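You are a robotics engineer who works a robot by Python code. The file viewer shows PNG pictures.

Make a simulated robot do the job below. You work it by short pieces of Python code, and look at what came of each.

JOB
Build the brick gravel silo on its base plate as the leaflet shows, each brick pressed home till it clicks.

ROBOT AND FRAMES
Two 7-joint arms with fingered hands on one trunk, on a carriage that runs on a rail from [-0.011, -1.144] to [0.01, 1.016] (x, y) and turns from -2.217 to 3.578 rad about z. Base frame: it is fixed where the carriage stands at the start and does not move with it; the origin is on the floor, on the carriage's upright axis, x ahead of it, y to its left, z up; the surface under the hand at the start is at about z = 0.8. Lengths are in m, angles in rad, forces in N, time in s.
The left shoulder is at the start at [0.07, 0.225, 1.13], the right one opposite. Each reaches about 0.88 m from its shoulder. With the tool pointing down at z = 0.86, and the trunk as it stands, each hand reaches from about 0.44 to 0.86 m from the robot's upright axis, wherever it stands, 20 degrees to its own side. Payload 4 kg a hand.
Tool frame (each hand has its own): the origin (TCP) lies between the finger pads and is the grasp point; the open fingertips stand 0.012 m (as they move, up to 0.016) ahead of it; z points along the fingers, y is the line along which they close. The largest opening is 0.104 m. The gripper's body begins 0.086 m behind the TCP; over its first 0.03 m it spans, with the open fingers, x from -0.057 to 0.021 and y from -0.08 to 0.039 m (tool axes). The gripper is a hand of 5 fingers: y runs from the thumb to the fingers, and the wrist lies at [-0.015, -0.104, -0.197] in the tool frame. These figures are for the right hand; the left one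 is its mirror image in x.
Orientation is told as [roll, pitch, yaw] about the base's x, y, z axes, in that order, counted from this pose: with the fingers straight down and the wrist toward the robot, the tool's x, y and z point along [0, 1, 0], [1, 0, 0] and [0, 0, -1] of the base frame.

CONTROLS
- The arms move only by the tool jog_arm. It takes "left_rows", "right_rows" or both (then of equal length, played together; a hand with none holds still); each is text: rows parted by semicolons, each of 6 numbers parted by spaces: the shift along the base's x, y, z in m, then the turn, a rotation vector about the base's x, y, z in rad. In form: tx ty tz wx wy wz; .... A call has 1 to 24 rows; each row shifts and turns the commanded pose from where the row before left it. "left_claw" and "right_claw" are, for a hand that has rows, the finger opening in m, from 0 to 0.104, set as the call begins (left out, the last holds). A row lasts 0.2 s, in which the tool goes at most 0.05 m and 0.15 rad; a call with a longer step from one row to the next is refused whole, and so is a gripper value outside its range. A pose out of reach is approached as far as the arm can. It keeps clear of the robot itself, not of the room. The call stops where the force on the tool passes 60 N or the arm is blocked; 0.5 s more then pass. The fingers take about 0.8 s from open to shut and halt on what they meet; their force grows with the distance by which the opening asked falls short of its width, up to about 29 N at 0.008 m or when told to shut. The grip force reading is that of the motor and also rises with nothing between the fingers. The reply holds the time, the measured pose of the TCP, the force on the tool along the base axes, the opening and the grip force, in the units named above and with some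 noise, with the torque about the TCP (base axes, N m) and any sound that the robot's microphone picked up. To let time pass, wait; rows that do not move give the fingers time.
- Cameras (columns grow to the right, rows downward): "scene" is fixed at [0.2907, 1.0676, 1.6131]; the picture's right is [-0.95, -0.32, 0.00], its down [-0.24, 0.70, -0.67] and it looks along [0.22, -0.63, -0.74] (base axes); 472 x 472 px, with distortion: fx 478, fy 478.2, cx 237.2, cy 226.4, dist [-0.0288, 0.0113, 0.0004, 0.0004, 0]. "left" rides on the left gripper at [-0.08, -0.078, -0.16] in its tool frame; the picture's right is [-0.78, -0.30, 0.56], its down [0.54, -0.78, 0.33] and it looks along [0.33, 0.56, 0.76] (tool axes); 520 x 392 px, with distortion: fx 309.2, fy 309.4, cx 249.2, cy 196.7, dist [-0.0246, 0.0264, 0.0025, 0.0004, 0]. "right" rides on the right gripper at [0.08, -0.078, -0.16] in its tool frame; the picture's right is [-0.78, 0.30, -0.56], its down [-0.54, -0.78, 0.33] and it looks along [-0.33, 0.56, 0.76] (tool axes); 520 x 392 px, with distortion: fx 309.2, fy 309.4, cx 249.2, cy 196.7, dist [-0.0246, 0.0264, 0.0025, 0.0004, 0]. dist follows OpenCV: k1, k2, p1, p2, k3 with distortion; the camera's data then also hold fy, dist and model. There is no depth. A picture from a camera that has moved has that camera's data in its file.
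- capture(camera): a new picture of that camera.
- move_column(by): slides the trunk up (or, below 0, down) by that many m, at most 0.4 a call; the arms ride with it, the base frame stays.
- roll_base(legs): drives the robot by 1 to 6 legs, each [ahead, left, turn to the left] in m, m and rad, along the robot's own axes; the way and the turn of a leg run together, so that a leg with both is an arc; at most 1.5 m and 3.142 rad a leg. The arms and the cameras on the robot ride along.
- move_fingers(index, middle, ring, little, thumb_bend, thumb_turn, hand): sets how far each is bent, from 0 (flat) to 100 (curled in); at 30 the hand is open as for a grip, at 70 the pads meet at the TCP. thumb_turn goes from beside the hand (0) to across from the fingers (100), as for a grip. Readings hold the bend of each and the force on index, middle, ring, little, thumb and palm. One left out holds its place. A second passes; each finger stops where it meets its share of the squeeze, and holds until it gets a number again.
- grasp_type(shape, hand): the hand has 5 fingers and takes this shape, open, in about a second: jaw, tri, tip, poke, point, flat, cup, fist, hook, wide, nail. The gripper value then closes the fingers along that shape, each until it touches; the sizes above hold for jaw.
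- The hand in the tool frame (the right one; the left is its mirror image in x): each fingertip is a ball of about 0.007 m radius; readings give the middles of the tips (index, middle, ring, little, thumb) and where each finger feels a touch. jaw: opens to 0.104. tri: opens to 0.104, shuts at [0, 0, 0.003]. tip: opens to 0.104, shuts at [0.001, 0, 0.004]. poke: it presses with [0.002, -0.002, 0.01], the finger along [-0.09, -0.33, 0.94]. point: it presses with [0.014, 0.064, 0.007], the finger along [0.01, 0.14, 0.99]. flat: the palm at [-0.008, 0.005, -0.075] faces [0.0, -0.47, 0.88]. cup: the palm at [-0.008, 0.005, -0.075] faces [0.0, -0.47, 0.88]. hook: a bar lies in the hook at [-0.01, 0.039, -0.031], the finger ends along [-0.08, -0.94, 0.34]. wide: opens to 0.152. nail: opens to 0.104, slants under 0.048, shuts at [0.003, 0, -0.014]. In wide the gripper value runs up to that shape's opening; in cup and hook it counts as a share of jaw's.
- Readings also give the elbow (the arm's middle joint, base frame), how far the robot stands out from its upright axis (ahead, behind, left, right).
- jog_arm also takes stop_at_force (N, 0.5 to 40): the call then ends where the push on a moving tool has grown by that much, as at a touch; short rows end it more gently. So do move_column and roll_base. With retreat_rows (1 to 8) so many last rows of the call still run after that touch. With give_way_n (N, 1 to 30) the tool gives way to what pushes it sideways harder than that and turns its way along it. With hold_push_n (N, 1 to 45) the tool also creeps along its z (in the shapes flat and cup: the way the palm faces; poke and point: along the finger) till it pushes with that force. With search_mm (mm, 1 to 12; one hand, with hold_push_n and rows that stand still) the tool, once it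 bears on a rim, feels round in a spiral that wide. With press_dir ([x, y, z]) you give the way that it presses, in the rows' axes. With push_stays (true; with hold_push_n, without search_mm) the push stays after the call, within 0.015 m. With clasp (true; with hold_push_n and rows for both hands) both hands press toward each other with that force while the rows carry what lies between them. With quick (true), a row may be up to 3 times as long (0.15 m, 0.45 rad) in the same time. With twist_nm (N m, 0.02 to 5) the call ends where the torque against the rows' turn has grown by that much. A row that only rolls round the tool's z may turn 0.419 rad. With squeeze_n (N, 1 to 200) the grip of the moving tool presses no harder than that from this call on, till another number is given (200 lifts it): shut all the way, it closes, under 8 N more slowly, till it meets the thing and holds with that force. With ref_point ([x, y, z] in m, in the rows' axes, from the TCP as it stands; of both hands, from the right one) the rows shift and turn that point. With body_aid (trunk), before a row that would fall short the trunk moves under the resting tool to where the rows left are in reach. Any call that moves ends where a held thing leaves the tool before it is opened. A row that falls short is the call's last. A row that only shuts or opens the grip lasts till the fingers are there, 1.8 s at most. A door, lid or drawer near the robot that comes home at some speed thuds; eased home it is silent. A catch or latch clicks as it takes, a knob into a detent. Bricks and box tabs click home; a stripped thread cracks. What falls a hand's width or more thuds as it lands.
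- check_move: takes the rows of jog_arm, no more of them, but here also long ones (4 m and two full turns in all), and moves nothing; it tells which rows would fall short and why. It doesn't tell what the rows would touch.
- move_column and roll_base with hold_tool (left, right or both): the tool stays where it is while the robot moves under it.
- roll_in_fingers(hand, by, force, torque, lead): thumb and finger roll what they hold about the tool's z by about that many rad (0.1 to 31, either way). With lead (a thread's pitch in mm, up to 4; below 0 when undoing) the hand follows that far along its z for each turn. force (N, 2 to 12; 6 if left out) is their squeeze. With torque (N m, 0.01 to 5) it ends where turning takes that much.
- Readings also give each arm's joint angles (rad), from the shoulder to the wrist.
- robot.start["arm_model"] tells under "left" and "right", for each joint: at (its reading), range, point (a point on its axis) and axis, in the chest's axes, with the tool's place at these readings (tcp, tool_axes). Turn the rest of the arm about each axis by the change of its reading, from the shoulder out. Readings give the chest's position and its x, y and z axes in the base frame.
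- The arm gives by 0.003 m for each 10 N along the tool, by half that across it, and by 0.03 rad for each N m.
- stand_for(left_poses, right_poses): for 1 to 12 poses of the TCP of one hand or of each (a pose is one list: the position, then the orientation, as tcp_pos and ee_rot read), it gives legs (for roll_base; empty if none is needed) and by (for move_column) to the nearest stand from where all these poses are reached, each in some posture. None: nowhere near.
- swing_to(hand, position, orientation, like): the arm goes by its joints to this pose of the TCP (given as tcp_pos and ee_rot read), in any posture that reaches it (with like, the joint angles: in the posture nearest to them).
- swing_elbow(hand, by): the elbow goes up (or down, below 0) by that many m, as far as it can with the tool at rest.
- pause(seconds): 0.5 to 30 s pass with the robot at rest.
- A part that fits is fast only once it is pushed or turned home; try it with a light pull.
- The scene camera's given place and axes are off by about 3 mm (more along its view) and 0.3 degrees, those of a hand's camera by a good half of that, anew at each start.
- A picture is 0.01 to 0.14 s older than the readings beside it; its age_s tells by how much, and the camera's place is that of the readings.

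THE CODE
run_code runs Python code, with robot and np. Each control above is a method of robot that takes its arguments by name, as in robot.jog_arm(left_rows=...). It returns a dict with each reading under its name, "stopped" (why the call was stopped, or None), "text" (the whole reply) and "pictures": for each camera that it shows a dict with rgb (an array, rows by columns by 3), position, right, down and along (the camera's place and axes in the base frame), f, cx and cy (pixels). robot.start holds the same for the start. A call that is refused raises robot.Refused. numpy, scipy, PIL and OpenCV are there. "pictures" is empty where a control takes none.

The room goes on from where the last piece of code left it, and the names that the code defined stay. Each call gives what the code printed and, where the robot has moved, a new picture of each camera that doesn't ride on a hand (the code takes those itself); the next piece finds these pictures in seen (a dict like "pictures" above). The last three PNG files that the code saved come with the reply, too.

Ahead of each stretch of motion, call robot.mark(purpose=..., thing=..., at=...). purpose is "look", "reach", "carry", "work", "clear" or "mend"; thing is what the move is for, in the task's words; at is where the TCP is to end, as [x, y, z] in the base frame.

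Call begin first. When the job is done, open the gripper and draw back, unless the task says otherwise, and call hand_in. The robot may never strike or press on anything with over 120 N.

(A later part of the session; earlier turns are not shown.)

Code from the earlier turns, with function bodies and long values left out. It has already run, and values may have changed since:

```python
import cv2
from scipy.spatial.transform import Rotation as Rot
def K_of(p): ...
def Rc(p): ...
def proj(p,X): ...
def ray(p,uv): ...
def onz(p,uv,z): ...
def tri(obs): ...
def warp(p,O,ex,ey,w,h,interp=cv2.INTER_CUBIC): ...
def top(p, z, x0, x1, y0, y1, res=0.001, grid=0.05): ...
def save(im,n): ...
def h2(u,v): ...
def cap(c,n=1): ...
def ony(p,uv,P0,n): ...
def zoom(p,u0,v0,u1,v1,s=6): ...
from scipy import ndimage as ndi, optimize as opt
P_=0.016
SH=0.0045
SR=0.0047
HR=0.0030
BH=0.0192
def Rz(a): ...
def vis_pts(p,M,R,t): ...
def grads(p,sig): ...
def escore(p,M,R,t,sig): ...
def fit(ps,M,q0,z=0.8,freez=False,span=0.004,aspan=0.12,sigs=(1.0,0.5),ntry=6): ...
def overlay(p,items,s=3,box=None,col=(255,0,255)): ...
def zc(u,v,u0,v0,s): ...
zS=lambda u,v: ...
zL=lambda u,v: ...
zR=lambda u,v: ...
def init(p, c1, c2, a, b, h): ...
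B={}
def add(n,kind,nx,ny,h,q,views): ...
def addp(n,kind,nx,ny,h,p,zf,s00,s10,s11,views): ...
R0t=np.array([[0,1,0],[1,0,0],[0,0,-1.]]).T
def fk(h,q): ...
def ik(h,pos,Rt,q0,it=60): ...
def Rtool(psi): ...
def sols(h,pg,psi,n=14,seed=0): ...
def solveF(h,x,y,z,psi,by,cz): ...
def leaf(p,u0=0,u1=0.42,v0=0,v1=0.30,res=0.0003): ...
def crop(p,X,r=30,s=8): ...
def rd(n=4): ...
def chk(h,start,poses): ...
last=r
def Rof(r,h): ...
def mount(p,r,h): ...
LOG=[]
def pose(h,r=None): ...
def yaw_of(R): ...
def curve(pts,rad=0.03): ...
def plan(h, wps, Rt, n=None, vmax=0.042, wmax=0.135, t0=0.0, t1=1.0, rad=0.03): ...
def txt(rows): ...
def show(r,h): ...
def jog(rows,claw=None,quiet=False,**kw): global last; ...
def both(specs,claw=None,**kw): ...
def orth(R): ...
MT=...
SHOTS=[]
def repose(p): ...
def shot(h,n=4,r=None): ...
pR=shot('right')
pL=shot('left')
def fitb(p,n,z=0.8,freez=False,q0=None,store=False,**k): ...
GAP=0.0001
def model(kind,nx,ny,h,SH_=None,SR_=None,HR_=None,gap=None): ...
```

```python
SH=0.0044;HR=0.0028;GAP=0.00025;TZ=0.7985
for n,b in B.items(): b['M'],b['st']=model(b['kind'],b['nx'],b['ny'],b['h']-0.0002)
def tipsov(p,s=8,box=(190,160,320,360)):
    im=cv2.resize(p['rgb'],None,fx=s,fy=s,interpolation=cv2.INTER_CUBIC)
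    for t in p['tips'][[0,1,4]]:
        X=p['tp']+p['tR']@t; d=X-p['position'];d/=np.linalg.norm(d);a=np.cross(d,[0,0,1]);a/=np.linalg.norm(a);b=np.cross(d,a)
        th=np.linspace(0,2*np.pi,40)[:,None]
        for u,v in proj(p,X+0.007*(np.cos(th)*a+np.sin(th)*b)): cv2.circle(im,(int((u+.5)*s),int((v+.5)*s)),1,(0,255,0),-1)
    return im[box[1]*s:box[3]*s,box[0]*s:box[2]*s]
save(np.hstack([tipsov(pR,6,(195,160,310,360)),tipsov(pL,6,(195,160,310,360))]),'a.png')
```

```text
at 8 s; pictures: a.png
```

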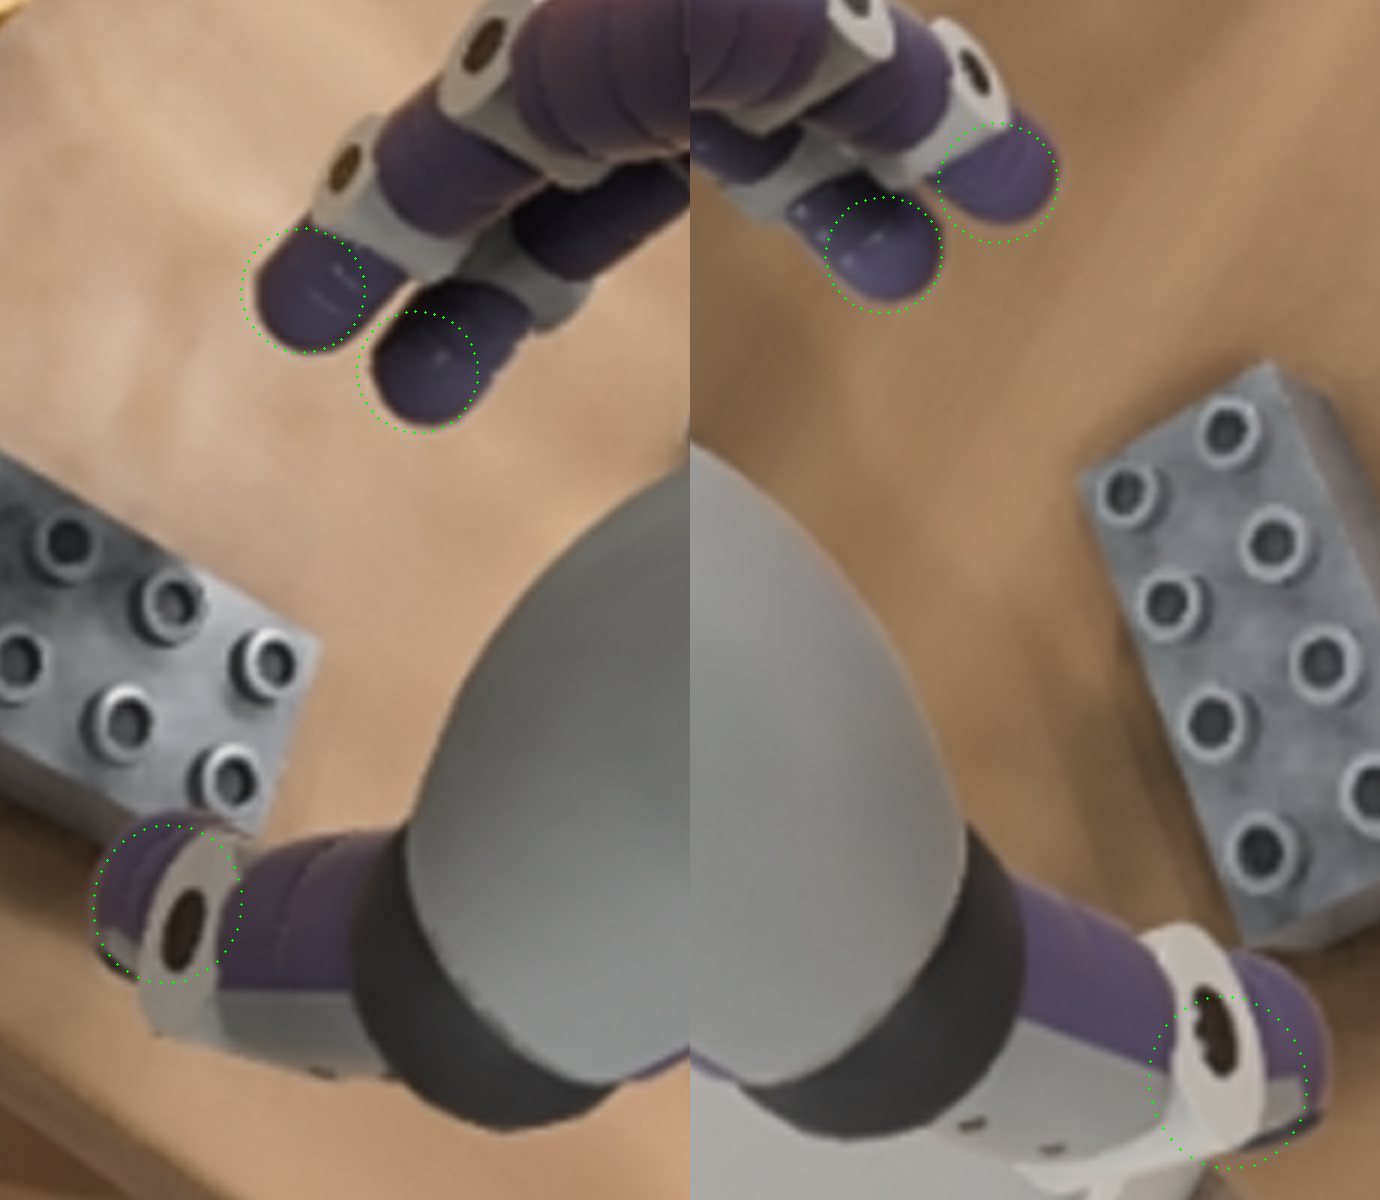

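```python
MT0={h:(t.copy(),R.copy()) for h,(t,R) in MT.items()}
MT['right']=(MT0['right'][0]-0.0010*MT0['right'][1][0],MT0['right'][1])
MT['left']=(MT0['left'][0]-0.0006*MT0['left'][1][0]+0.0015*MT0['left'][1][1],MT0['left'][1])
repose(pR);repose(pL);TZ=0.798
q=fitb(pR,'greyR',z=TZ,store=True,ntry=3,span=.002,aspan=.03);fitb(pR,'greyR',z=TZ,freez=True,ntry=1)
fitb(pL,'greyL',z=TZ,store=True,ntry=3,span=.002,aspan=.03);fitb(pL,'greyL',z=TZ,freez=True,ntry=1)
for n in['blackR','yround','orangeR','whiteR']: fitb(pR,n,z=TZ,store=True,ntry=3,span=.002,aspan=.03)
for n in['redP','blueL','orangeL']: fitb(pL,n,z=TZ,store=True,ntry=3,span=.002,aspan=.03)
g=[q[0],q[1],TZ+0.0178]
robot.mark(purpose='reach',thing='grey 2x4 brick',at=g)
jog({'right':plan('right',[g],np.degrees(q[2])-90,n=4)})
jog({'right':np.zeros((1,6))},{'right':0.0})
pG=shot('right')
qq=fitb(pG,'greyR',z=TZ,ntry=3,span=.002,aspan=.03);fitb(pG,'greyR',z=TZ,freez=True,ntry=1)
save(overlay(pG,[(B['greyR']['M'],Rz(qq[2]),qq[[0,1,3]])],6,(150,160,340,340)),'a.png')
```

```text
greyR [0.4479 0.267 ] 98.49 z 0.798 s 1.36
greyR [0.4482 0.2668] 98.49 z 0.7972 s 1.36
greyL [0.659  0.8303] -32.78 z 0.798 s 1.32
greyL [0.6591 0.8303] -32.79 z 0.7979 s 1.32
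blackR [0.4657 0.399 ] -12.88 z 0.798 s 1.87
yround [0.5185 0.3363] -35.43 z 0.798 s 1.72
orangeR [0.6015 0.3556] 37.57 z 0.798 s 1.73
whiteR [0.6507 0.2622] -25.69 z 0.798 s 1.5
redP [0.6673 0.7517] 20.6 z 0.798 s 1.63
blueL [0.5878 0.7022] 86.44 z 0.798 s 1.08
orangeL [0.6538 0.631 ] 74.87 z 0.798 s 1.8
[right] t=9.0 stop=None pos=[0.451, 0.2671, 0.816] rot=[ 0.2 -0.1  8.6] F=[-0.3, 0.6, 0.4] M=[-0.02, 0.03, 0.01] gap=0.0511 grip=0.0 ff=[0.1, 0.0, 0.0, 0.0, 0.0, 0.1]
   tips [[8.8, 33.1, 3.7], [-8.6, 32.8, 4.0], [-0.4, -33.7, 3.1]] q [1.447, 1.021, -1.878, 2.328, -2.574, 1.154, -1.709]
   >> right joints allow a turn about the tool's z of: [5.236, -0.873]
[right] t=10.7 stop=None pos=[0.451, 0.2672, 0.8161] rot=[ 0.2 -0.1  8.6] F=[-0.7, 0.3, 0.3] M=[0.02, 0.02, 0.0] gap=0.0225 grip=29.6 ff=[15.4, 13.8, 0.0, 0.1, 29.2, 0.1]
   tips [[8.8, 19.6, 3.6], [-9.6, 20.3, 4.5], [0.3, -19.8, 3.5]] q [1.447, 1.021, -1.878, 2.328, -2.574, 1.154, -1.709]
   >> left_mean force: [-0.03, 0.06, 0.06] | right_mean force: [0.03, 0.01, 0.19] | right_touch: [[0.009, 0.0164, 0.0044], [-0.0098, 0.0159, 0.0039], -, -, [0.0007, -0.0161, 0.0028]] | right joints allow a turn about the tool's z of: [5.236, -0.873]
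greyR [0.453  0.2666] 99.01 z 0.798 s 0.96
greyR [0.4536 0.2663] 99.08 z 0.7971 s 0.97
at 11 s; pictures: scene, a.png
```

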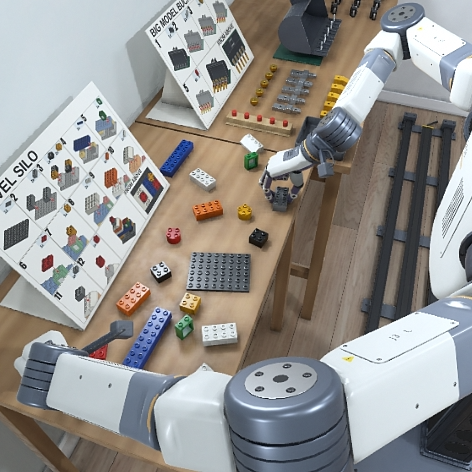

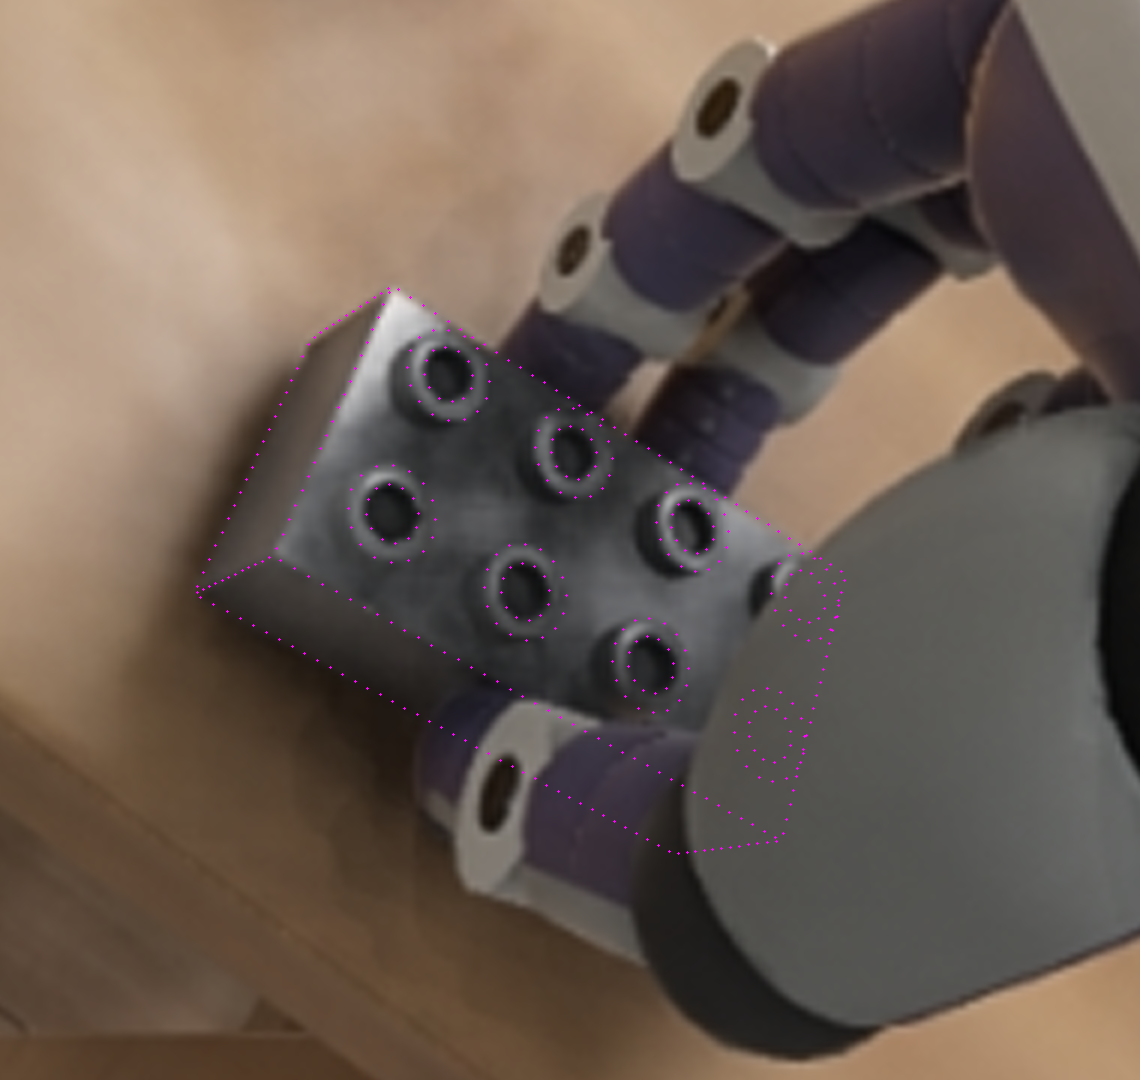

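```python
TH_Y=np.array([-0.0606,-0.0337,-0.0198])
TH_P=np.array([
 np.array([(395,700),(390,730),(410,750),(500,727),(570,692),(650,660),(700,620),(710,500),(680,458),(600,480),(540,545),(515,595),(495,618),(440,645)])/2,
 np.array([(425,600),(420,630),(445,670),(520,680),(560,697),(600,682),(700,620),(710,500),(680,458),(600,488),(545,540),(527,595),(470,597),(445,590)])/2,
 np.array([(222,280),(219,290),(227,307),(257,320),(283,336),(317,327),(350,310),(355,250),(340,227),(300,242),(272,268),(266,282),(250,280),(233,276)])])
PALM=np.array([(620,360),(638,300),(690,283),(740,298),(830,372),(1100,540),(1100,800),(780,800),(720,630),(690,470),(640,430)])/2
def handmask(p,fingers=True,grow=3):
    m=np.zeros((392,520),np.uint8); h=p['hand']; ty=p['tips'][4][1]
    i=0 if ty<TH_Y[1] else 1; f=(ty-TH_Y[i])/(TH_Y[i+1]-TH_Y[i]); th=TH_P[i]+f*(TH_P[i+1]-TH_P[i])
    mir=(lambda P:np.array(P,float)) if h=='right' else (lambda P:np.c_[2*249.2+1-np.array(P)[:,0],np.array(P)[:,1]-3])
    for P in(th,PALM): cv2.fillPoly(m,[np.round(mir(P)).astype(np.int32)],1)
    cv2.circle(m,tuple(np.round(mir([(322,230)])[0]).astype(int).tolist()),14,1,-1)
    if fingers:
        for k,mid in((0,[(282,167),(320,160)]),(1,[(290,197),(320,180)])):
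            tip=proj(p,p['tp']+p['tR']@p['tips'][k]); cv2.polylines(m,[np.round(np.vstack([tip,mir(mid)])).astype(np.int32)],False,1,32)
    return cv2.dilate(m,np.ones((2*grow+1,2*grow+1),np.uint8))>0
def cull(p,M,R,t,mask=None,boxes=()):
    # keep the model points that are in the picture and not hidden by the mask or by boxes (R,t,half a,half b,h)
    X=M[:,:3]@R.T+t; v=p['position']-X
    ok=((M[:,6:9]@R.T*v).sum(1)>0)|((M[:,9:12]@R.T*v).sum(1)>0)
    uv=proj(p,X); Hh,W=p['rgb'].shape[:2]; ok&=(uv[:,0]>3)&(uv[:,0]<W-4)&(uv[:,1]>3)&(uv[:,1]<Hh-4)&((X-p['position'])@p['along']>0.02)
    if mask is not None:
        ii=np.clip(np.round(uv).astype(int),0,[W-1,Hh-1]); ok&=~mask[ii[:,1],ii[:,0]]
    for Rb,tb,a,b,h in boxes:
        o=(X-tb)@Rb; d=v@Rb; d=np.where(np.abs(d)<1e-9,1e-9,d); t1=(np.array([-a,-b,0])-o)/d;t2=(np.array([a,b,h])-o)/d
        tn=np.minimum(t1,t2).max(1);tf=np.maximum(t1,t2).min(1); ok&=~((tf>np.maximum(tn,0)+1e-4)&(tf>0.002))
    return M[ok]
def fit6(p,M,R,t,free=(0,1,2,3,4,5),ntry=3,span=1.5,sigs=(0.9,0.5),prior=None):
    free=list(free); sc=np.array([1e-3,1e-3,1e-3,.025,.025,.025])
    def ap(v):
        x=np.zeros(6);x[free]=v;x*=sc; return Rot.from_rotvec(x[3:]).as_matrix()@R,t+x[:3]
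    def f(v,sig): return -escore(p,M,*ap(v),sig)+(0 if prior is None else (np.array(prior)[free]*v*v).sum())
    best=None;rs=np.random.RandomState(1);n=len(free)
    for k in range(ntry):
        v=np.zeros(n) if k==0 else rs.uniform(-1,1,n)*span*np.array([1,1,.4,.3,.3,.5])[free]
        for sig in sigs:
            r=opt.minimize(f,v,args=(sig,),method='Nelder-Mead',options=dict(initial_simplex=np.vstack([v,v+np.eye(n)*sig]),xatol=.02,fatol=1e-4));v=r.x
        if best is None or r.fun<best.fun: best=r
    return (*ap(best.x),-best.fun)
def eul(R): return np.round(Rot.from_matrix(R).as_euler('xyz',degrees=True),2)
def intool(p,R,t):
    # brick in a frame that rides with the tool but has z up: x = closing direction, y = left of it
    F=p['tR']@R0t.T; return F.T@R,F.T@(t-p['tp'])
Rb,tb=Rz(qq[2]),qq[[0,1,3]]; mk=handmask(pG,False); Mc=cull(pG,B['greyR']['M'],Rb,tb,mk)
for fr in[(0,1,5),(0,1,2,5),(0,1,2,3,4,5)]:
    R6,t6,s=fit6(pG,Mc,Rb,tb,fr); a,b=intool(pG,R6,t6); print(np.round(t6,4),eul(R6),round(s,3),'in tool',np.round(b*1e3,1),eul(a))
pm=dict(pG);pm['rgb']=(pG['rgb']*(1-.3*handmask(pG)[...,None])).astype(np.uint8)
save(overlay(pm,[(Mc,R6,t6)],6,(150,140,340,340)),'a.png')
```

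```text
[0.453  0.2666 0.798 ] [ 0.    0.   98.98] 1.372 in tool [  1.9  -1.  -18.1] [6.000e-02 1.700e-01 9.039e+01]
[0.4534 0.2664 0.7974] [ 0.    0.   98.96] 1.379 in tool [  2.2  -1.2 -18.7] [6.000e-02 1.700e-01 9.037e+01]
[0.4531 0.2662 0.7976] [ 0.42  0.63 98.71] 1.393 in tool [  1.9  -1.4 -18.5] [ 0.48  0.81 90.11]
at 11 s; pictures: a.png
```

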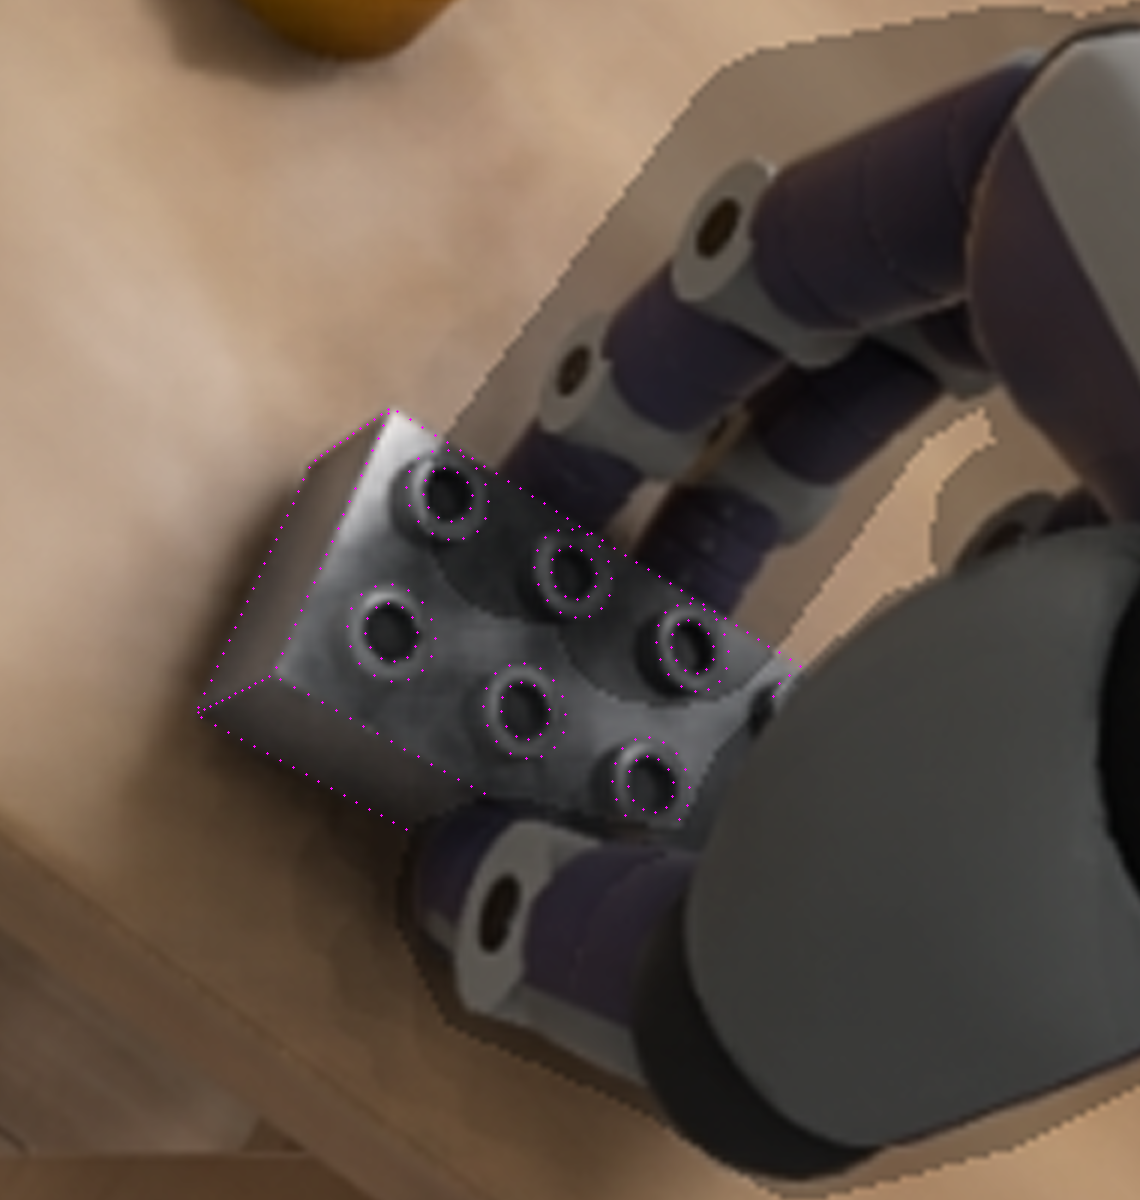

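```python
PL=dict(q=np.array([0.5190,0.5075,np.radians(16.1)]),z=TZ); PH=0.0035
# seat of each brick in plate axes (a far, b left; in studs), height over the plate's top, and turn
SEAT={'greyR':(-3,0,0,90),'greyL':(3,0,0,90),'yellowR':(-3,-1,BH,0),'blackR':(3,-1,BH,0),'blackL':(-3,1,BH,0),'yellowL':(3,1,BH,0),
'blueR':(0,-1,2*BH,0),'blueL':(0,1,2*BH,0),'greenR':(-3,.5,3*BH,0),'greenL':(-3,1.5,3*BH,0),'redP':(-3,1,5*BH,0),'yround':(-3,-1,3*BH,0),
'whiteL':(2,1,3*BH,0),'whiteR':(2,-1,3*BH,0),'orangeL':(1,0,4*BH,90),'orangeR':(3,0,4*BH,90),'slopeL':(1,0,5*BH,-90),'slopeR':(3,0,5*BH,90),'grey22':(2,0,6*BH,0),'rround':(2,0,7*BH,0)}
DONE=[]
def plate_pose(): return Rz(PL['q'][2]),np.array([PL['q'][0],PL['q'][1],PL['z']])
def seat(n,Rp=None,tp=None):
    if Rp is None: Rp,tp=plate_pose()
    a,b,z,y=SEAT[n]; return Rp@Rz(np.radians(y)),tp+Rp@np.array([a*P_,b*P_,PH+z])
HELD={}
def hold(h,n,p,R,t): HELD[h]=dict(n=n,R=p['tR'].T@R,t=p['tR'].T@(t-p['tp']))
def tool_for(h,Rs,ts,psi,level=True):
    # tool pose that puts the held brick at (Rs,ts), with the tool's yaw nearest psi
    Hd=HELD[h];b=B[Hd['n']]; step=360 if b['kind']=='slope' else 90 if b['nx']==b['ny'] else 180
    Rt=min([Rs@Rz(np.radians(k))@Hd['R'].T for k in range(0,360,step)],key=lambda R:abs((yaw_of(R)-psi+180)%360-180))
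    if level: Rt=Rtool(yaw_of(Rt))
    return Rt,ts-Rt@Hd['t']
hold('right','greyR',pG,Rz(np.radians(98.9)),np.array([0.453,0.2665,0.7978]))
Rt,tt=tool_for('right',*seat('greyR'),16); print(tt,yaw_of(Rt))
p0=pose('right')[0]; ab=tt+[0,0,0.011]
robot.mark(purpose='carry',thing='grey 2x4 brick',at=tt.tolist())
both({'right':([[p0[0],p0[1],0.865],[ab[0],ab[1],0.865],ab],Rt)})
pA=shot('right');save(overlay(pA,[(B['plate']['M'],*plate_pose())],3),'a.png')
```

```text
[0.4708133  0.49469052 0.81979881] 15.794366926962327
[right] t=13.1 stop=None pos=[0.4682, 0.4967, 0.8321] rot=[-0.3 -0.1 15.5] F=[0.3, -0.2, 0.0] M=[-0.01, -0.04, 0.01] gap=0.0224 grip=29.3 ff=[15.3, 13.6, 0.0, 0.0, 29.0, 0.1]
   tips [[8.8, 19.6, 3.6], [-9.6, 20.3, 4.5], [0.3, -19.8, 3.5]] q [1.447, 0.29, -1.773, 1.998, -2.438, 1.377, -1.56]
   >> right_touch: [[0.0091, 0.0165, 0.0046], [-0.0097, 0.0158, 0.0041], -, -, [0.0004, -0.0162, 0.0026]] | right joints allow a turn about the tool's z of: [5.061, -1.047]
at 13 s; pictures: scene, a.png
```

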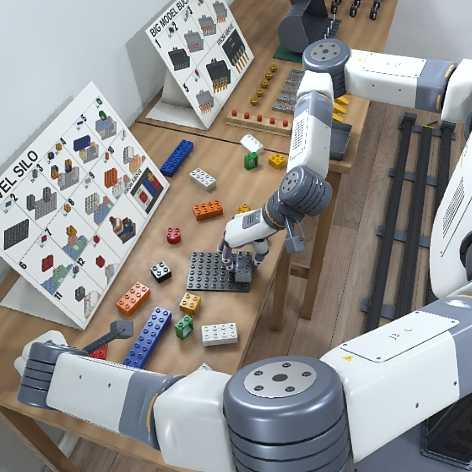

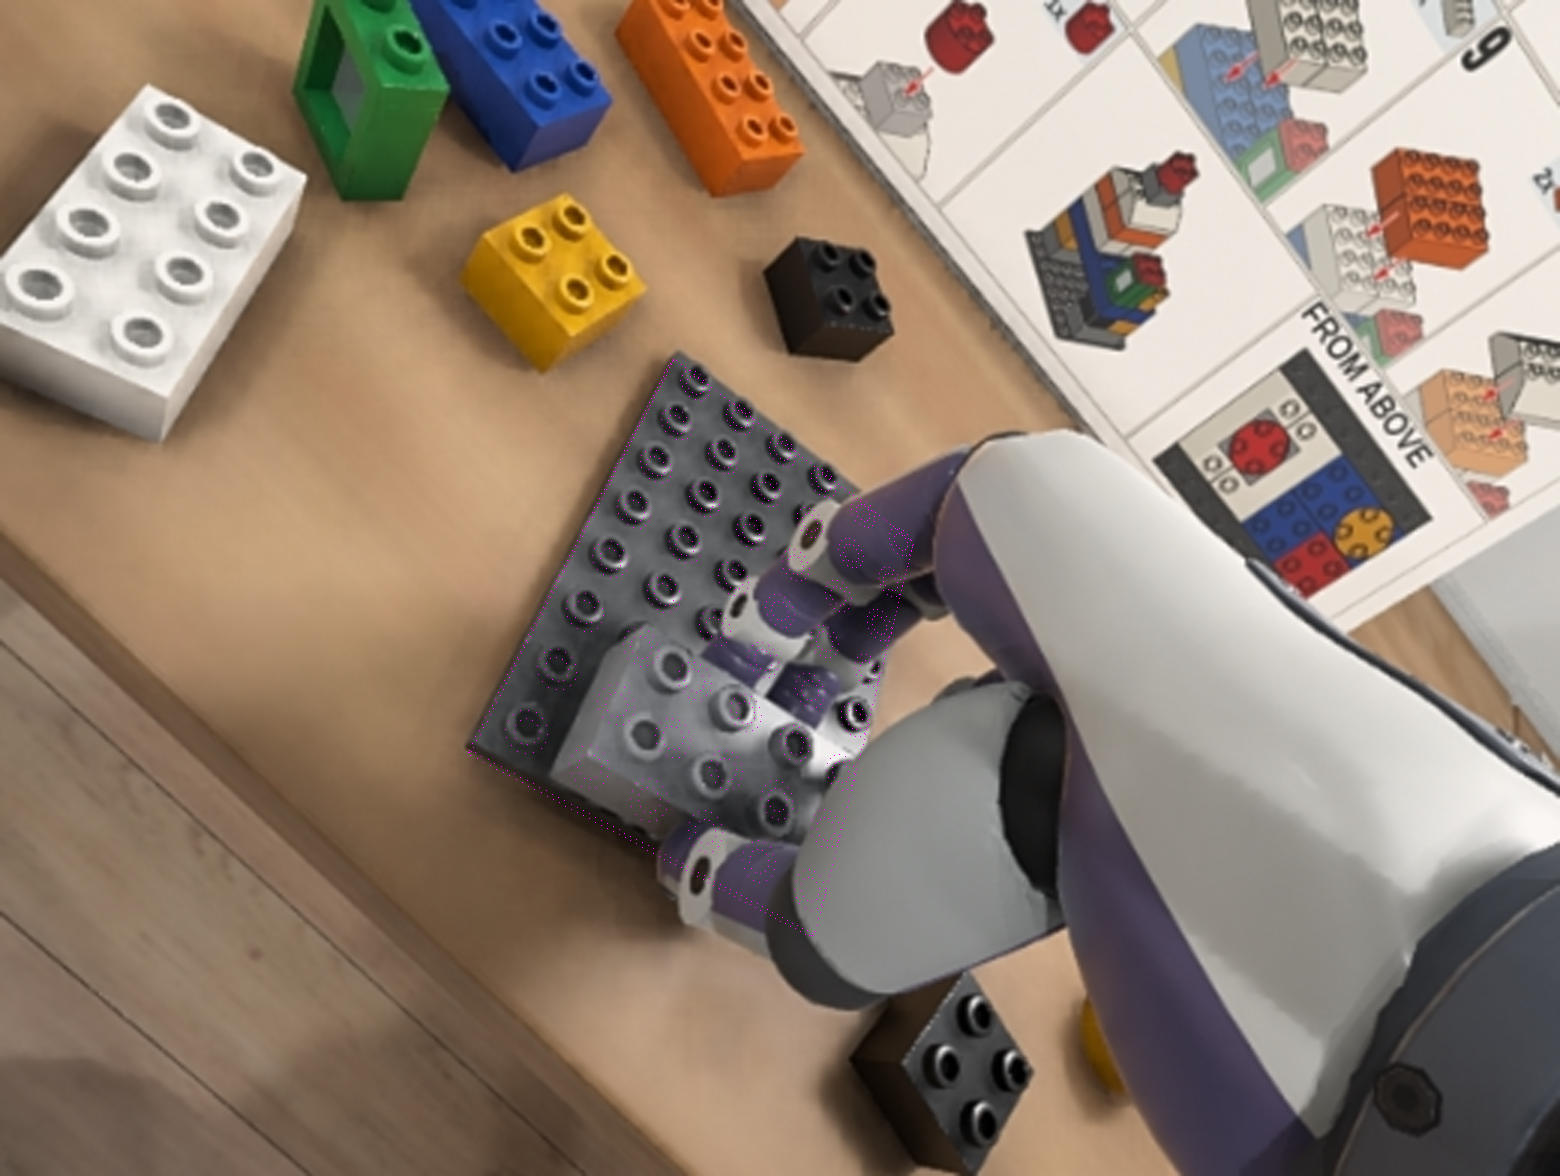

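```python
for n in['blackR','yround','orangeR']:
    print('hover',np.round(B[n]['q'][:2],4),end=' grasp: '); fitb(pG,n,z=TZ,ntry=5,span=.003,aspan=.03)
print('raw cam - reposed',[np.round((p['raw']['position']-p['position'])*1e3,1) for p in(pR,pG,pA)])
def box_of(n,R,t,pad=0.001): b=B[n]; return (R,t,b['nx']*P_/2+pad,b['ny']*P_/2+pad,b['h']+SH)
Hd=HELD['right'];Rb=pA['tR']@Hd['R'];tb=pA['tp']+pA['tR']@Hd['t']
Mc=cull(pA,B['greyR']['M'],Rb,tb,handmask(pA,False))
for fr in[(0,1,5),(0,1,2,3,4,5)]:
    R6,t6,s=fit6(pA,Mc,Rb,tb,fr); a,b=intool(pA,R6,t6); print('held',np.round(t6,4),eul(R6),round(s,3),'in tool',np.round(b*1e3,1),eul(a))
for ph in(0.0025,0.0032,0.004,0.005):
    Mp=cull(pA,model('box',8,6,ph)[0],*plate_pose(),handmask(pA),[box_of('greyR',Rb,tb)])
    Rp,tp,s=fit6(pA,Mp,*plate_pose(),(0,1,2,5)); print('plate',ph,np.round(tp,4),eul(Rp),round(s,3),'top',round(tp[2]+ph,4))
Rp,tp,s=fit6(pA,Mp,*plate_pose());print('plate6',np.round(tp,4),eul(Rp),round(s,3))
for n in['yellowL','blackL','whiteL']: fitb(pA,n,z=TZ,freez=True,ntry=4,span=.003,aspan=.03)
save(overlay(pA,[(Mc,R6,t6),(Mp,Rp,tp)],6,(140,105,320,320)),'a.png')
```

```text
hover [0.4657 0.399 ] grasp: blackR [0.4676 0.3983] -12.94 z 0.798 s 1.9
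hover [0.5185 0.3363] grasp: yround [0.5202 0.3357] -35.03 z 0.798 s 1.78
hover [0.6015 0.3556] grasp: orangeR [0.6032 0.3551] 37.62 z 0.798 s 1.69
raw cam - reposed [array([ 0. , -0.7,  0.7]), array([-1.4, -1.4,  1.3]), array([-2.6, -2.7,  2.3])]
held [0.4706 0.496  0.8138] [-5.0000e-02  4.6000e-01  1.0553e+02] 1.499 in tool [  2.   -1.2 -18.3] [6.0e-02 1.7e-01 9.0e+01]
held [0.4704 0.4957 0.8139] [  0.54   1.42 105.3 ] 1.528 in tool [  1.9  -1.5 -18.2] [ 0.66  1.13 89.78]
plate 0.0025 [0.5194 0.5087 0.8011] [ 0.  0. 16.] 1.519 top 0.8036
plate 0.0032 [0.5192 0.5088 0.8005] [ 0.    0.   15.94] 1.51 top 0.8037
plate 0.004 [0.519  0.5088 0.8   ] [ 0.    0.   15.98] 1.52 top 0.804
plate 0.005 [0.5191 0.5088 0.7989] [ 0.    0.   15.99] 1.534 top 0.8039
plate6 [0.5191 0.5088 0.7989] [-3.000e-02  1.000e-02  1.599e+01] 1.534
yellowL [0.5455 0.6048] -1.46 z 0.7973 s 1.54
blackL [0.6352 0.5531] 54.98 z 0.7956 s 1.92
whiteL [0.4677 0.6493] 25.26 z 0.798 s 1.72
at 13 s; pictures: a.png
```

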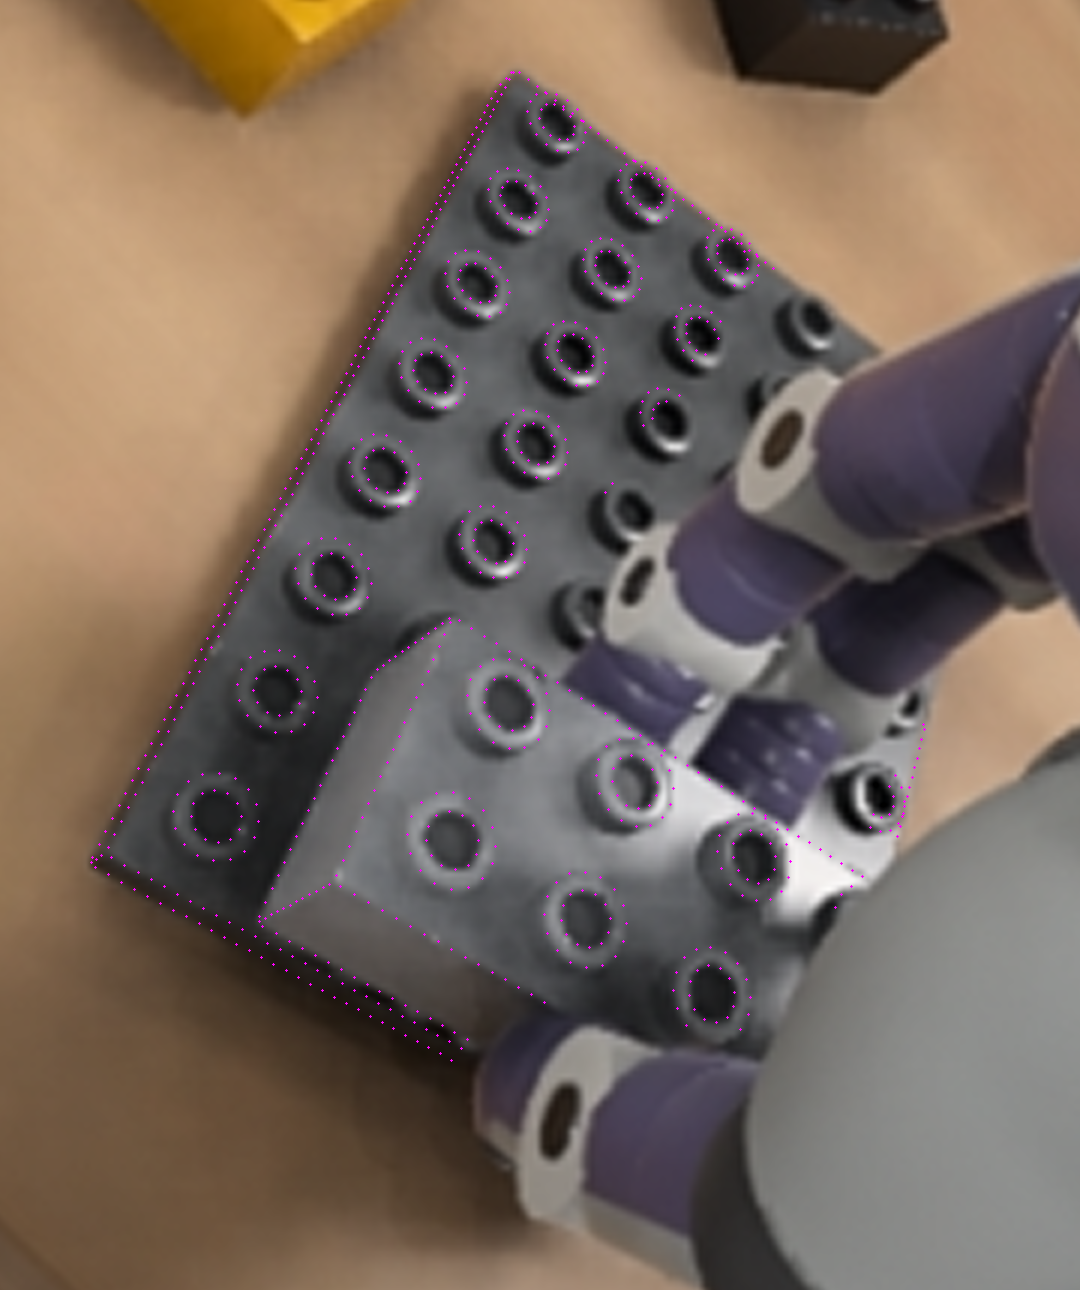

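```python
PH=0.006; B['plate']['h']=PH; B['plate']['M'],B['plate']['st']=model('box',8,6,PH)
PL['q']=np.array([0.5191,0.5088,np.radians(16.0)]);PL['z']=0.8039-PH
Rs,ts=seat('greyR'); d=ts-np.array([0.4705,0.4959,0.8138]); print(d)
robot.mark(purpose='work',thing='grey 2x4 brick',at=(pose('right')[0]+d).tolist())
jog({'right':[[d[0],d[1],-0.002,0,0,np.radians(0.6)],[0,0,-0.0018,0,0,0]]})
r=jog({'right':np.zeros((2,6))},hold_push_n=30,search_mm=3)
print(r['text'])
pB=shot('right');save(overlay(pB,[],6,(140,105,320,320)),'a.png')
```

```text
[ 0.00245944 -0.00033059 -0.0099    ]
[right] t=14.0 stop=None pos=[0.4699, 0.4942, 0.8281] rot=[-0.1 -0.1 16. ] F=[0.0, 0.0, -0.1] M=[0.01, -0.01, -0.02] gap=0.0224 grip=29.1 ff=[15.4, 13.7, 0.1, 0.0, 28.9, 0.0]
   tips [[8.8, 19.6, 3.6], [-9.6, 20.3, 4.5], [0.3, -19.8, 3.5]] q [1.443, 0.297, -1.78, 1.99, -2.445, 1.358, -1.571]
   >> right_touch: [[0.0095, 0.0158, 0.0034], [-0.0103, 0.0159, 0.0036], -, -, [-0.0002, -0.0158, 0.0027]] | right joints allow a turn about the tool's z of: [5.061, -1.047]
[right] t=31.0 stop=None pos=[0.4706, 0.4935, 0.8219] rot=[ 0.3 -0.9 16.3] F=[2.0, -0.3, 4.5] M=[0.02, -0.06, -0.01] gap=0.0229 grip=28.9 ff=[16.0, 14.8, 0.0, 0.0, 28.2, 0.0]
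   tips [[8.1, 18.6, 3.4], [-9.9, 19.6, 3.5], [-1.0, -20.9, 3.1]] q [1.433, 0.307, -1.796, 1.997, -2.478, 1.34, -1.555]
   >> left_mean force: [-0.04, 0.0, -0.01] | right_mean force: [-0.15, -0.51, 6.05] | right_touch: [[0.0079, 0.0158, 0.004], [-0.0096, 0.0164, 0.0028], -, -, [-0.0006, -0.0155, 0.0032]] | right joints allow a turn about the tool's z of: [5.061, -1.047] | the right tool went since the first touch: [-0.0002, -0.0014, -0.0033]
clock: 31.0
left_tcp_pos: [0.6595, 0.8288, 0.8642]
left_ee_rot: [-0.001, 0.006, -0.561]
left_wrist_force: [-0.2, 0.8, 0.3]
left_mean force: [-0.04, 0.0, -0.01]
left_moment: [0.01, 0.05, 0.02]
left_finger_gap: 0.0826
left_grasp_force: 0.1
left_shape: tri
left_bend: [38.0, 38.0, 95.0, 96.0, 39.0, 98.0]
left_finger forces: [0.0, 0.1, 0.0, 0.1, 0.0, 0.1]
left_fingertips: [[-0.009, 0.0483, 0.0036], [0.0086, 0.0495, 0.0038], [0.0247, -0.0062, -0.0553], [0.0365, -0.0083, -0.0615], [0.0008, -0.0501, 0.0028]]
left_joint angles: [-1.164, 2.281, 0.602, 1.257, 2.583, -0.532, -0.791]
left_elbow: [0.2952, 0.919, 1.2083]
right_tcp_pos: [0.4706, 0.4935, 0.8219]
right_ee_rot: [0.006, -0.016, 0.285]
right_wrist_force: [2.0, -0.3, 4.5]
right_mean force: [-0.15, -0.51, 6.05]
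right_moment: [0.02, -0.06, -0.01]
right_finger_gap: 0.0229
right_grasp_force: 28.9
right_shape: tri
right_bend: [60.0, 61.0, 100.0, 100.0, 62.0, 100.0]
right_finger forces: [16.0, 14.8, 0.0, 0.0, 28.2, 0.0]
right_fingertips: [[0.0081, 0.0186, 0.0034], [-0.0099, 0.0196, 0.0035], [-0.0245, -0.0037, -0.0658], [-0.0372, -0.006, -0.0695], [-0.001, -0.0209, 0.0031]]
right_touch: [[0.0079, 0.0158, 0.004], [-0.0096, 0.0164, 0.0028], -, -, [-0.0006, -0.0155, 0.0032]]
right_joint angles: [1.433, 0.307, -1.796, 1.997, -2.478, 1.34, -1.555]
right_elbow: [0.3991, 0.1328, 1.0804]
right joints allow a turn about the tool's z of: [5.061, -1.047]
the right tool went since the first touch: [-0.0002, -0.0014, -0.0033]
trunk travel left (down, up): [-0.625, 0.315]
robot x, y, heading: [0.0031, 0.4466, -0.004]
stands out: [0.726, 0.228, 0.792, 1.809]
chest position: [0.0048, 0.4449, 1.1299]
chest axes: [[1.0, -0.0038, -0.0002], [0.0038, 1.0, -0.0001], [0.0002, 0.0001, 1.0]]
at 31 s; pictures: scene, a.png
```

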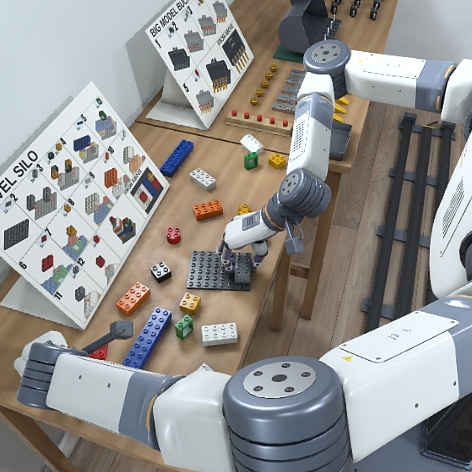

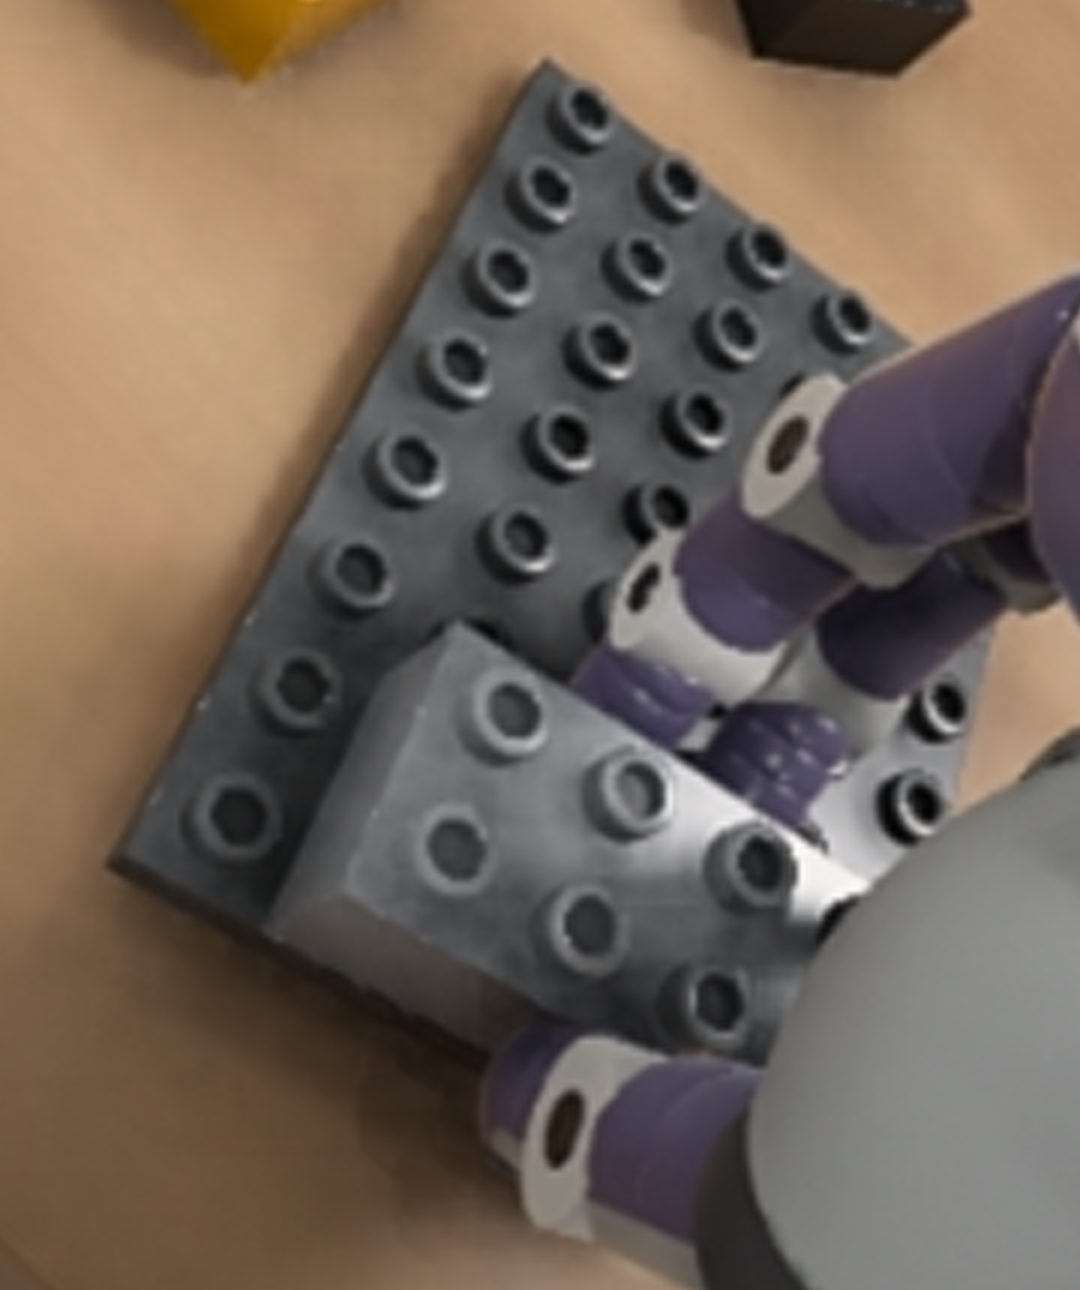

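```python
def scene_items(p,held=None,exclude=()):
    # visible model points of the plate and the bricks already set, in the plate's frame
    Rp,tp=plate_pose(); mk=handmask(p) if 'hand' in p else None; out=[]
    parts=[('plate',Rp,tp)]+[(n,*seat(n)) for n in DONE]
    for n,R,t in parts:
        if n in exclude: continue
        bx=[box_of(m,Rm,tm,-0.0002) for m,Rm,tm in parts if m!=n and m!='plate' and tm[2]>=t[2]-1e-4]
        bx=[(a,b,c,d,e-SH) for a,b,c,d,e in bx]
        if held is not None: bx.append(box_of(*held))
        M=cull(p,B[n]['M'],R,t,mk,bx).copy(); Rr=Rp.T@R; tr=Rp.T@(t-tp)
        M[:,:3]=M[:,:3]@Rr.T+tr
        for k in(3,6,9): M[:,k:k+3]=M[:,k:k+3]@Rr.T
        out.append(M)
    return np.vstack(out)
def measure(p,full=True,fn='a.png',update=True,span=1.5):
    h=p['hand'];Hd=HELD[h];n=Hd['n'];Rb=p['tR']@Hd['R'];tb=p['tp']+p['tR']@Hd['t']
    Mc=cull(p,B[n]['M'],Rb,tb,handmask(p,False))
    R3,t3,s3=fit6(p,Mc,Rb,tb,(0,1,5),span=1)
    R6,t6,s6=fit6(p,Mc,R3,t3,ntry=2,span=.7,prior=[0,0,.004,.002,.002,0])
    Mp=scene_items(p,(n,R3,t3)); Rp,tp,sp=fit6(p,Mp,*plate_pose(),(0,1,2,5),span=span,ntry=4)
    if update: PL['q']=np.array([tp[0],tp[1],np.radians(eul(Rp)[2])]);PL['z']=tp[2]
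    Rs,ts=seat(n,Rp,tp); b=B[n]; step=360 if b['kind']=='slope' else 90 if b['nx']==b['ny'] else 180
    print('plate',np.round(tp,4),eul(Rp)[2],'s',round(sp,2),len(Mp))
    out={}
    for k,(R,t,s) in{'3':(R3,t3,s3),'6':(R6,t6,s6)}.items():
        ang=Rot.from_matrix(Rp.T@R@Rz(-np.radians(SEAT[n][3]+(round((eul(Rp.T@R)[2]-SEAT[n][3])/step)*step)))).as_rotvec()
        a,bb=intool(p,R,t); print(f' held{k} off seat (a,b,z mm)',np.round(Rp.T@(t-ts)*1e3,1),'tilt/yaw',np.round(np.degrees(ang),2),'s',round(s,2),'| in tool',np.round(bb*1e3,1),eul(a))
        out[k]=(ts-t,-Rp@ang,R,t)
    c=proj(p,tb); save(overlay(p,[(Mc,R6,t6),(Mp,Rp,tp)],5,(max(0,c[0]-110),max(0,c[1]-140),c[0]+110,c[1]+90)),fn)
    return out
m=measure(pB)
```

```text
plate [0.5187 0.5052 0.7975] 15.99 s 1.59 700
 held3 off seat (a,b,z mm) [0.7 0.1 0.2] tilt/yaw [ 0.17 -0.86  0.85] s 1.54 | in tool [  1.8  -2.  -18.3] [6.000e-02 1.700e-01 9.051e+01]
 held6 off seat (a,b,z mm) [ 0.4 -0.1  0.9] tilt/yaw [-1.18 -1.09  0.25] s 1.59 | in tool [  1.5  -2.2 -17.5] [-0.17  1.53 89.92]
at 31 s; pictures: a.png
```

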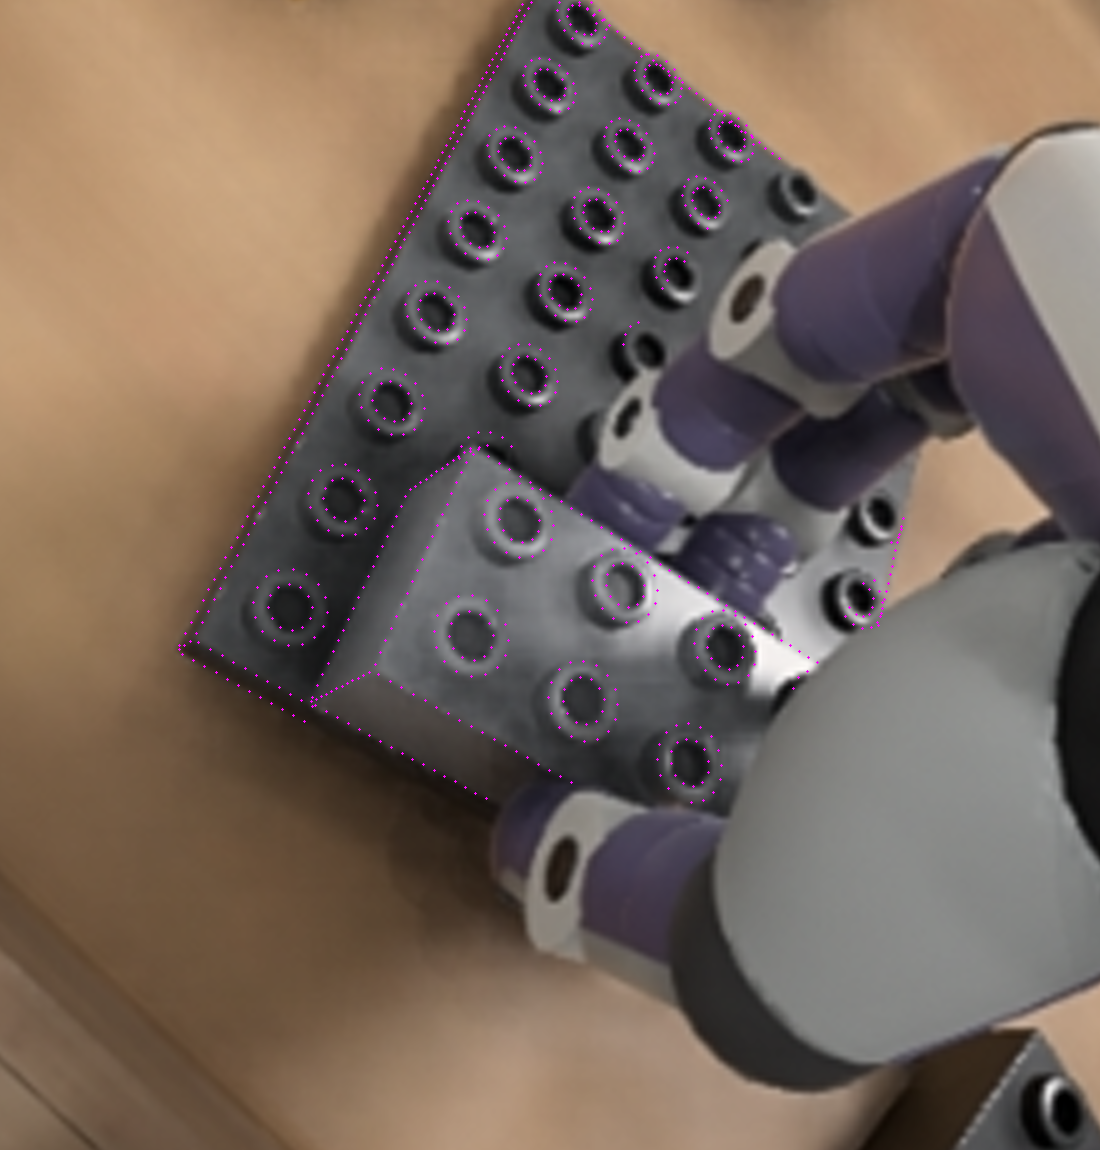

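```python
r=jog({'right':np.zeros((5,6))},hold_push_n=30)
pB=shot('right');m=measure(pB)
```

```text
[right] t=32.2 stop=None pos=[0.4701, 0.494, 0.821] rot=[ 0.6 -1.9 16.2] F=[-0.9, -4.3, 30.2] M=[0.12, -0.16, -0.04] gap=0.0233 grip=29.2 ff=[29.8, 13.9, 0.0, 0.0, 33.0, 0.0]
   tips [[7.2, 19.1, 4.2], [-9.6, 18.8, 3.3], [-1.0, -20.9, 3.1]] q [1.424, 0.307, -1.801, 1.995, -2.506, 1.333, -1.546]
   >> left_mean force: [-0.24, 0.09, 0.03] | right_mean force: [-0.16, -2.89, 21.33] | right_touch: [[0.0078, 0.0172, 0.008], [-0.0107, 0.0153, 0.0029], -, -, [-0.0005, -0.0158, 0.0034]] | right joints allow a turn about the tool's z of: [5.061, -1.047]
plate [0.518  0.5053 0.7974] 15.94 s 1.6 687
 held3 off seat (a,b,z mm) [ 1.4 -0.1 -0.6] tilt/yaw [ 0.46 -1.89  0.99] s 1.49 | in tool [  2.   -2.6 -18.3] [6.000e-02 1.600e-01 9.071e+01]
 held6 off seat (a,b,z mm) [ 0.5 -0.2  0.6] tilt/yaw [-1.2  -1.08  0.25] s 1.58 | in tool [  1.1  -2.7 -17. ] [ 0.87  1.83 90.01]
at 32 s; pictures: scene, a.png
```

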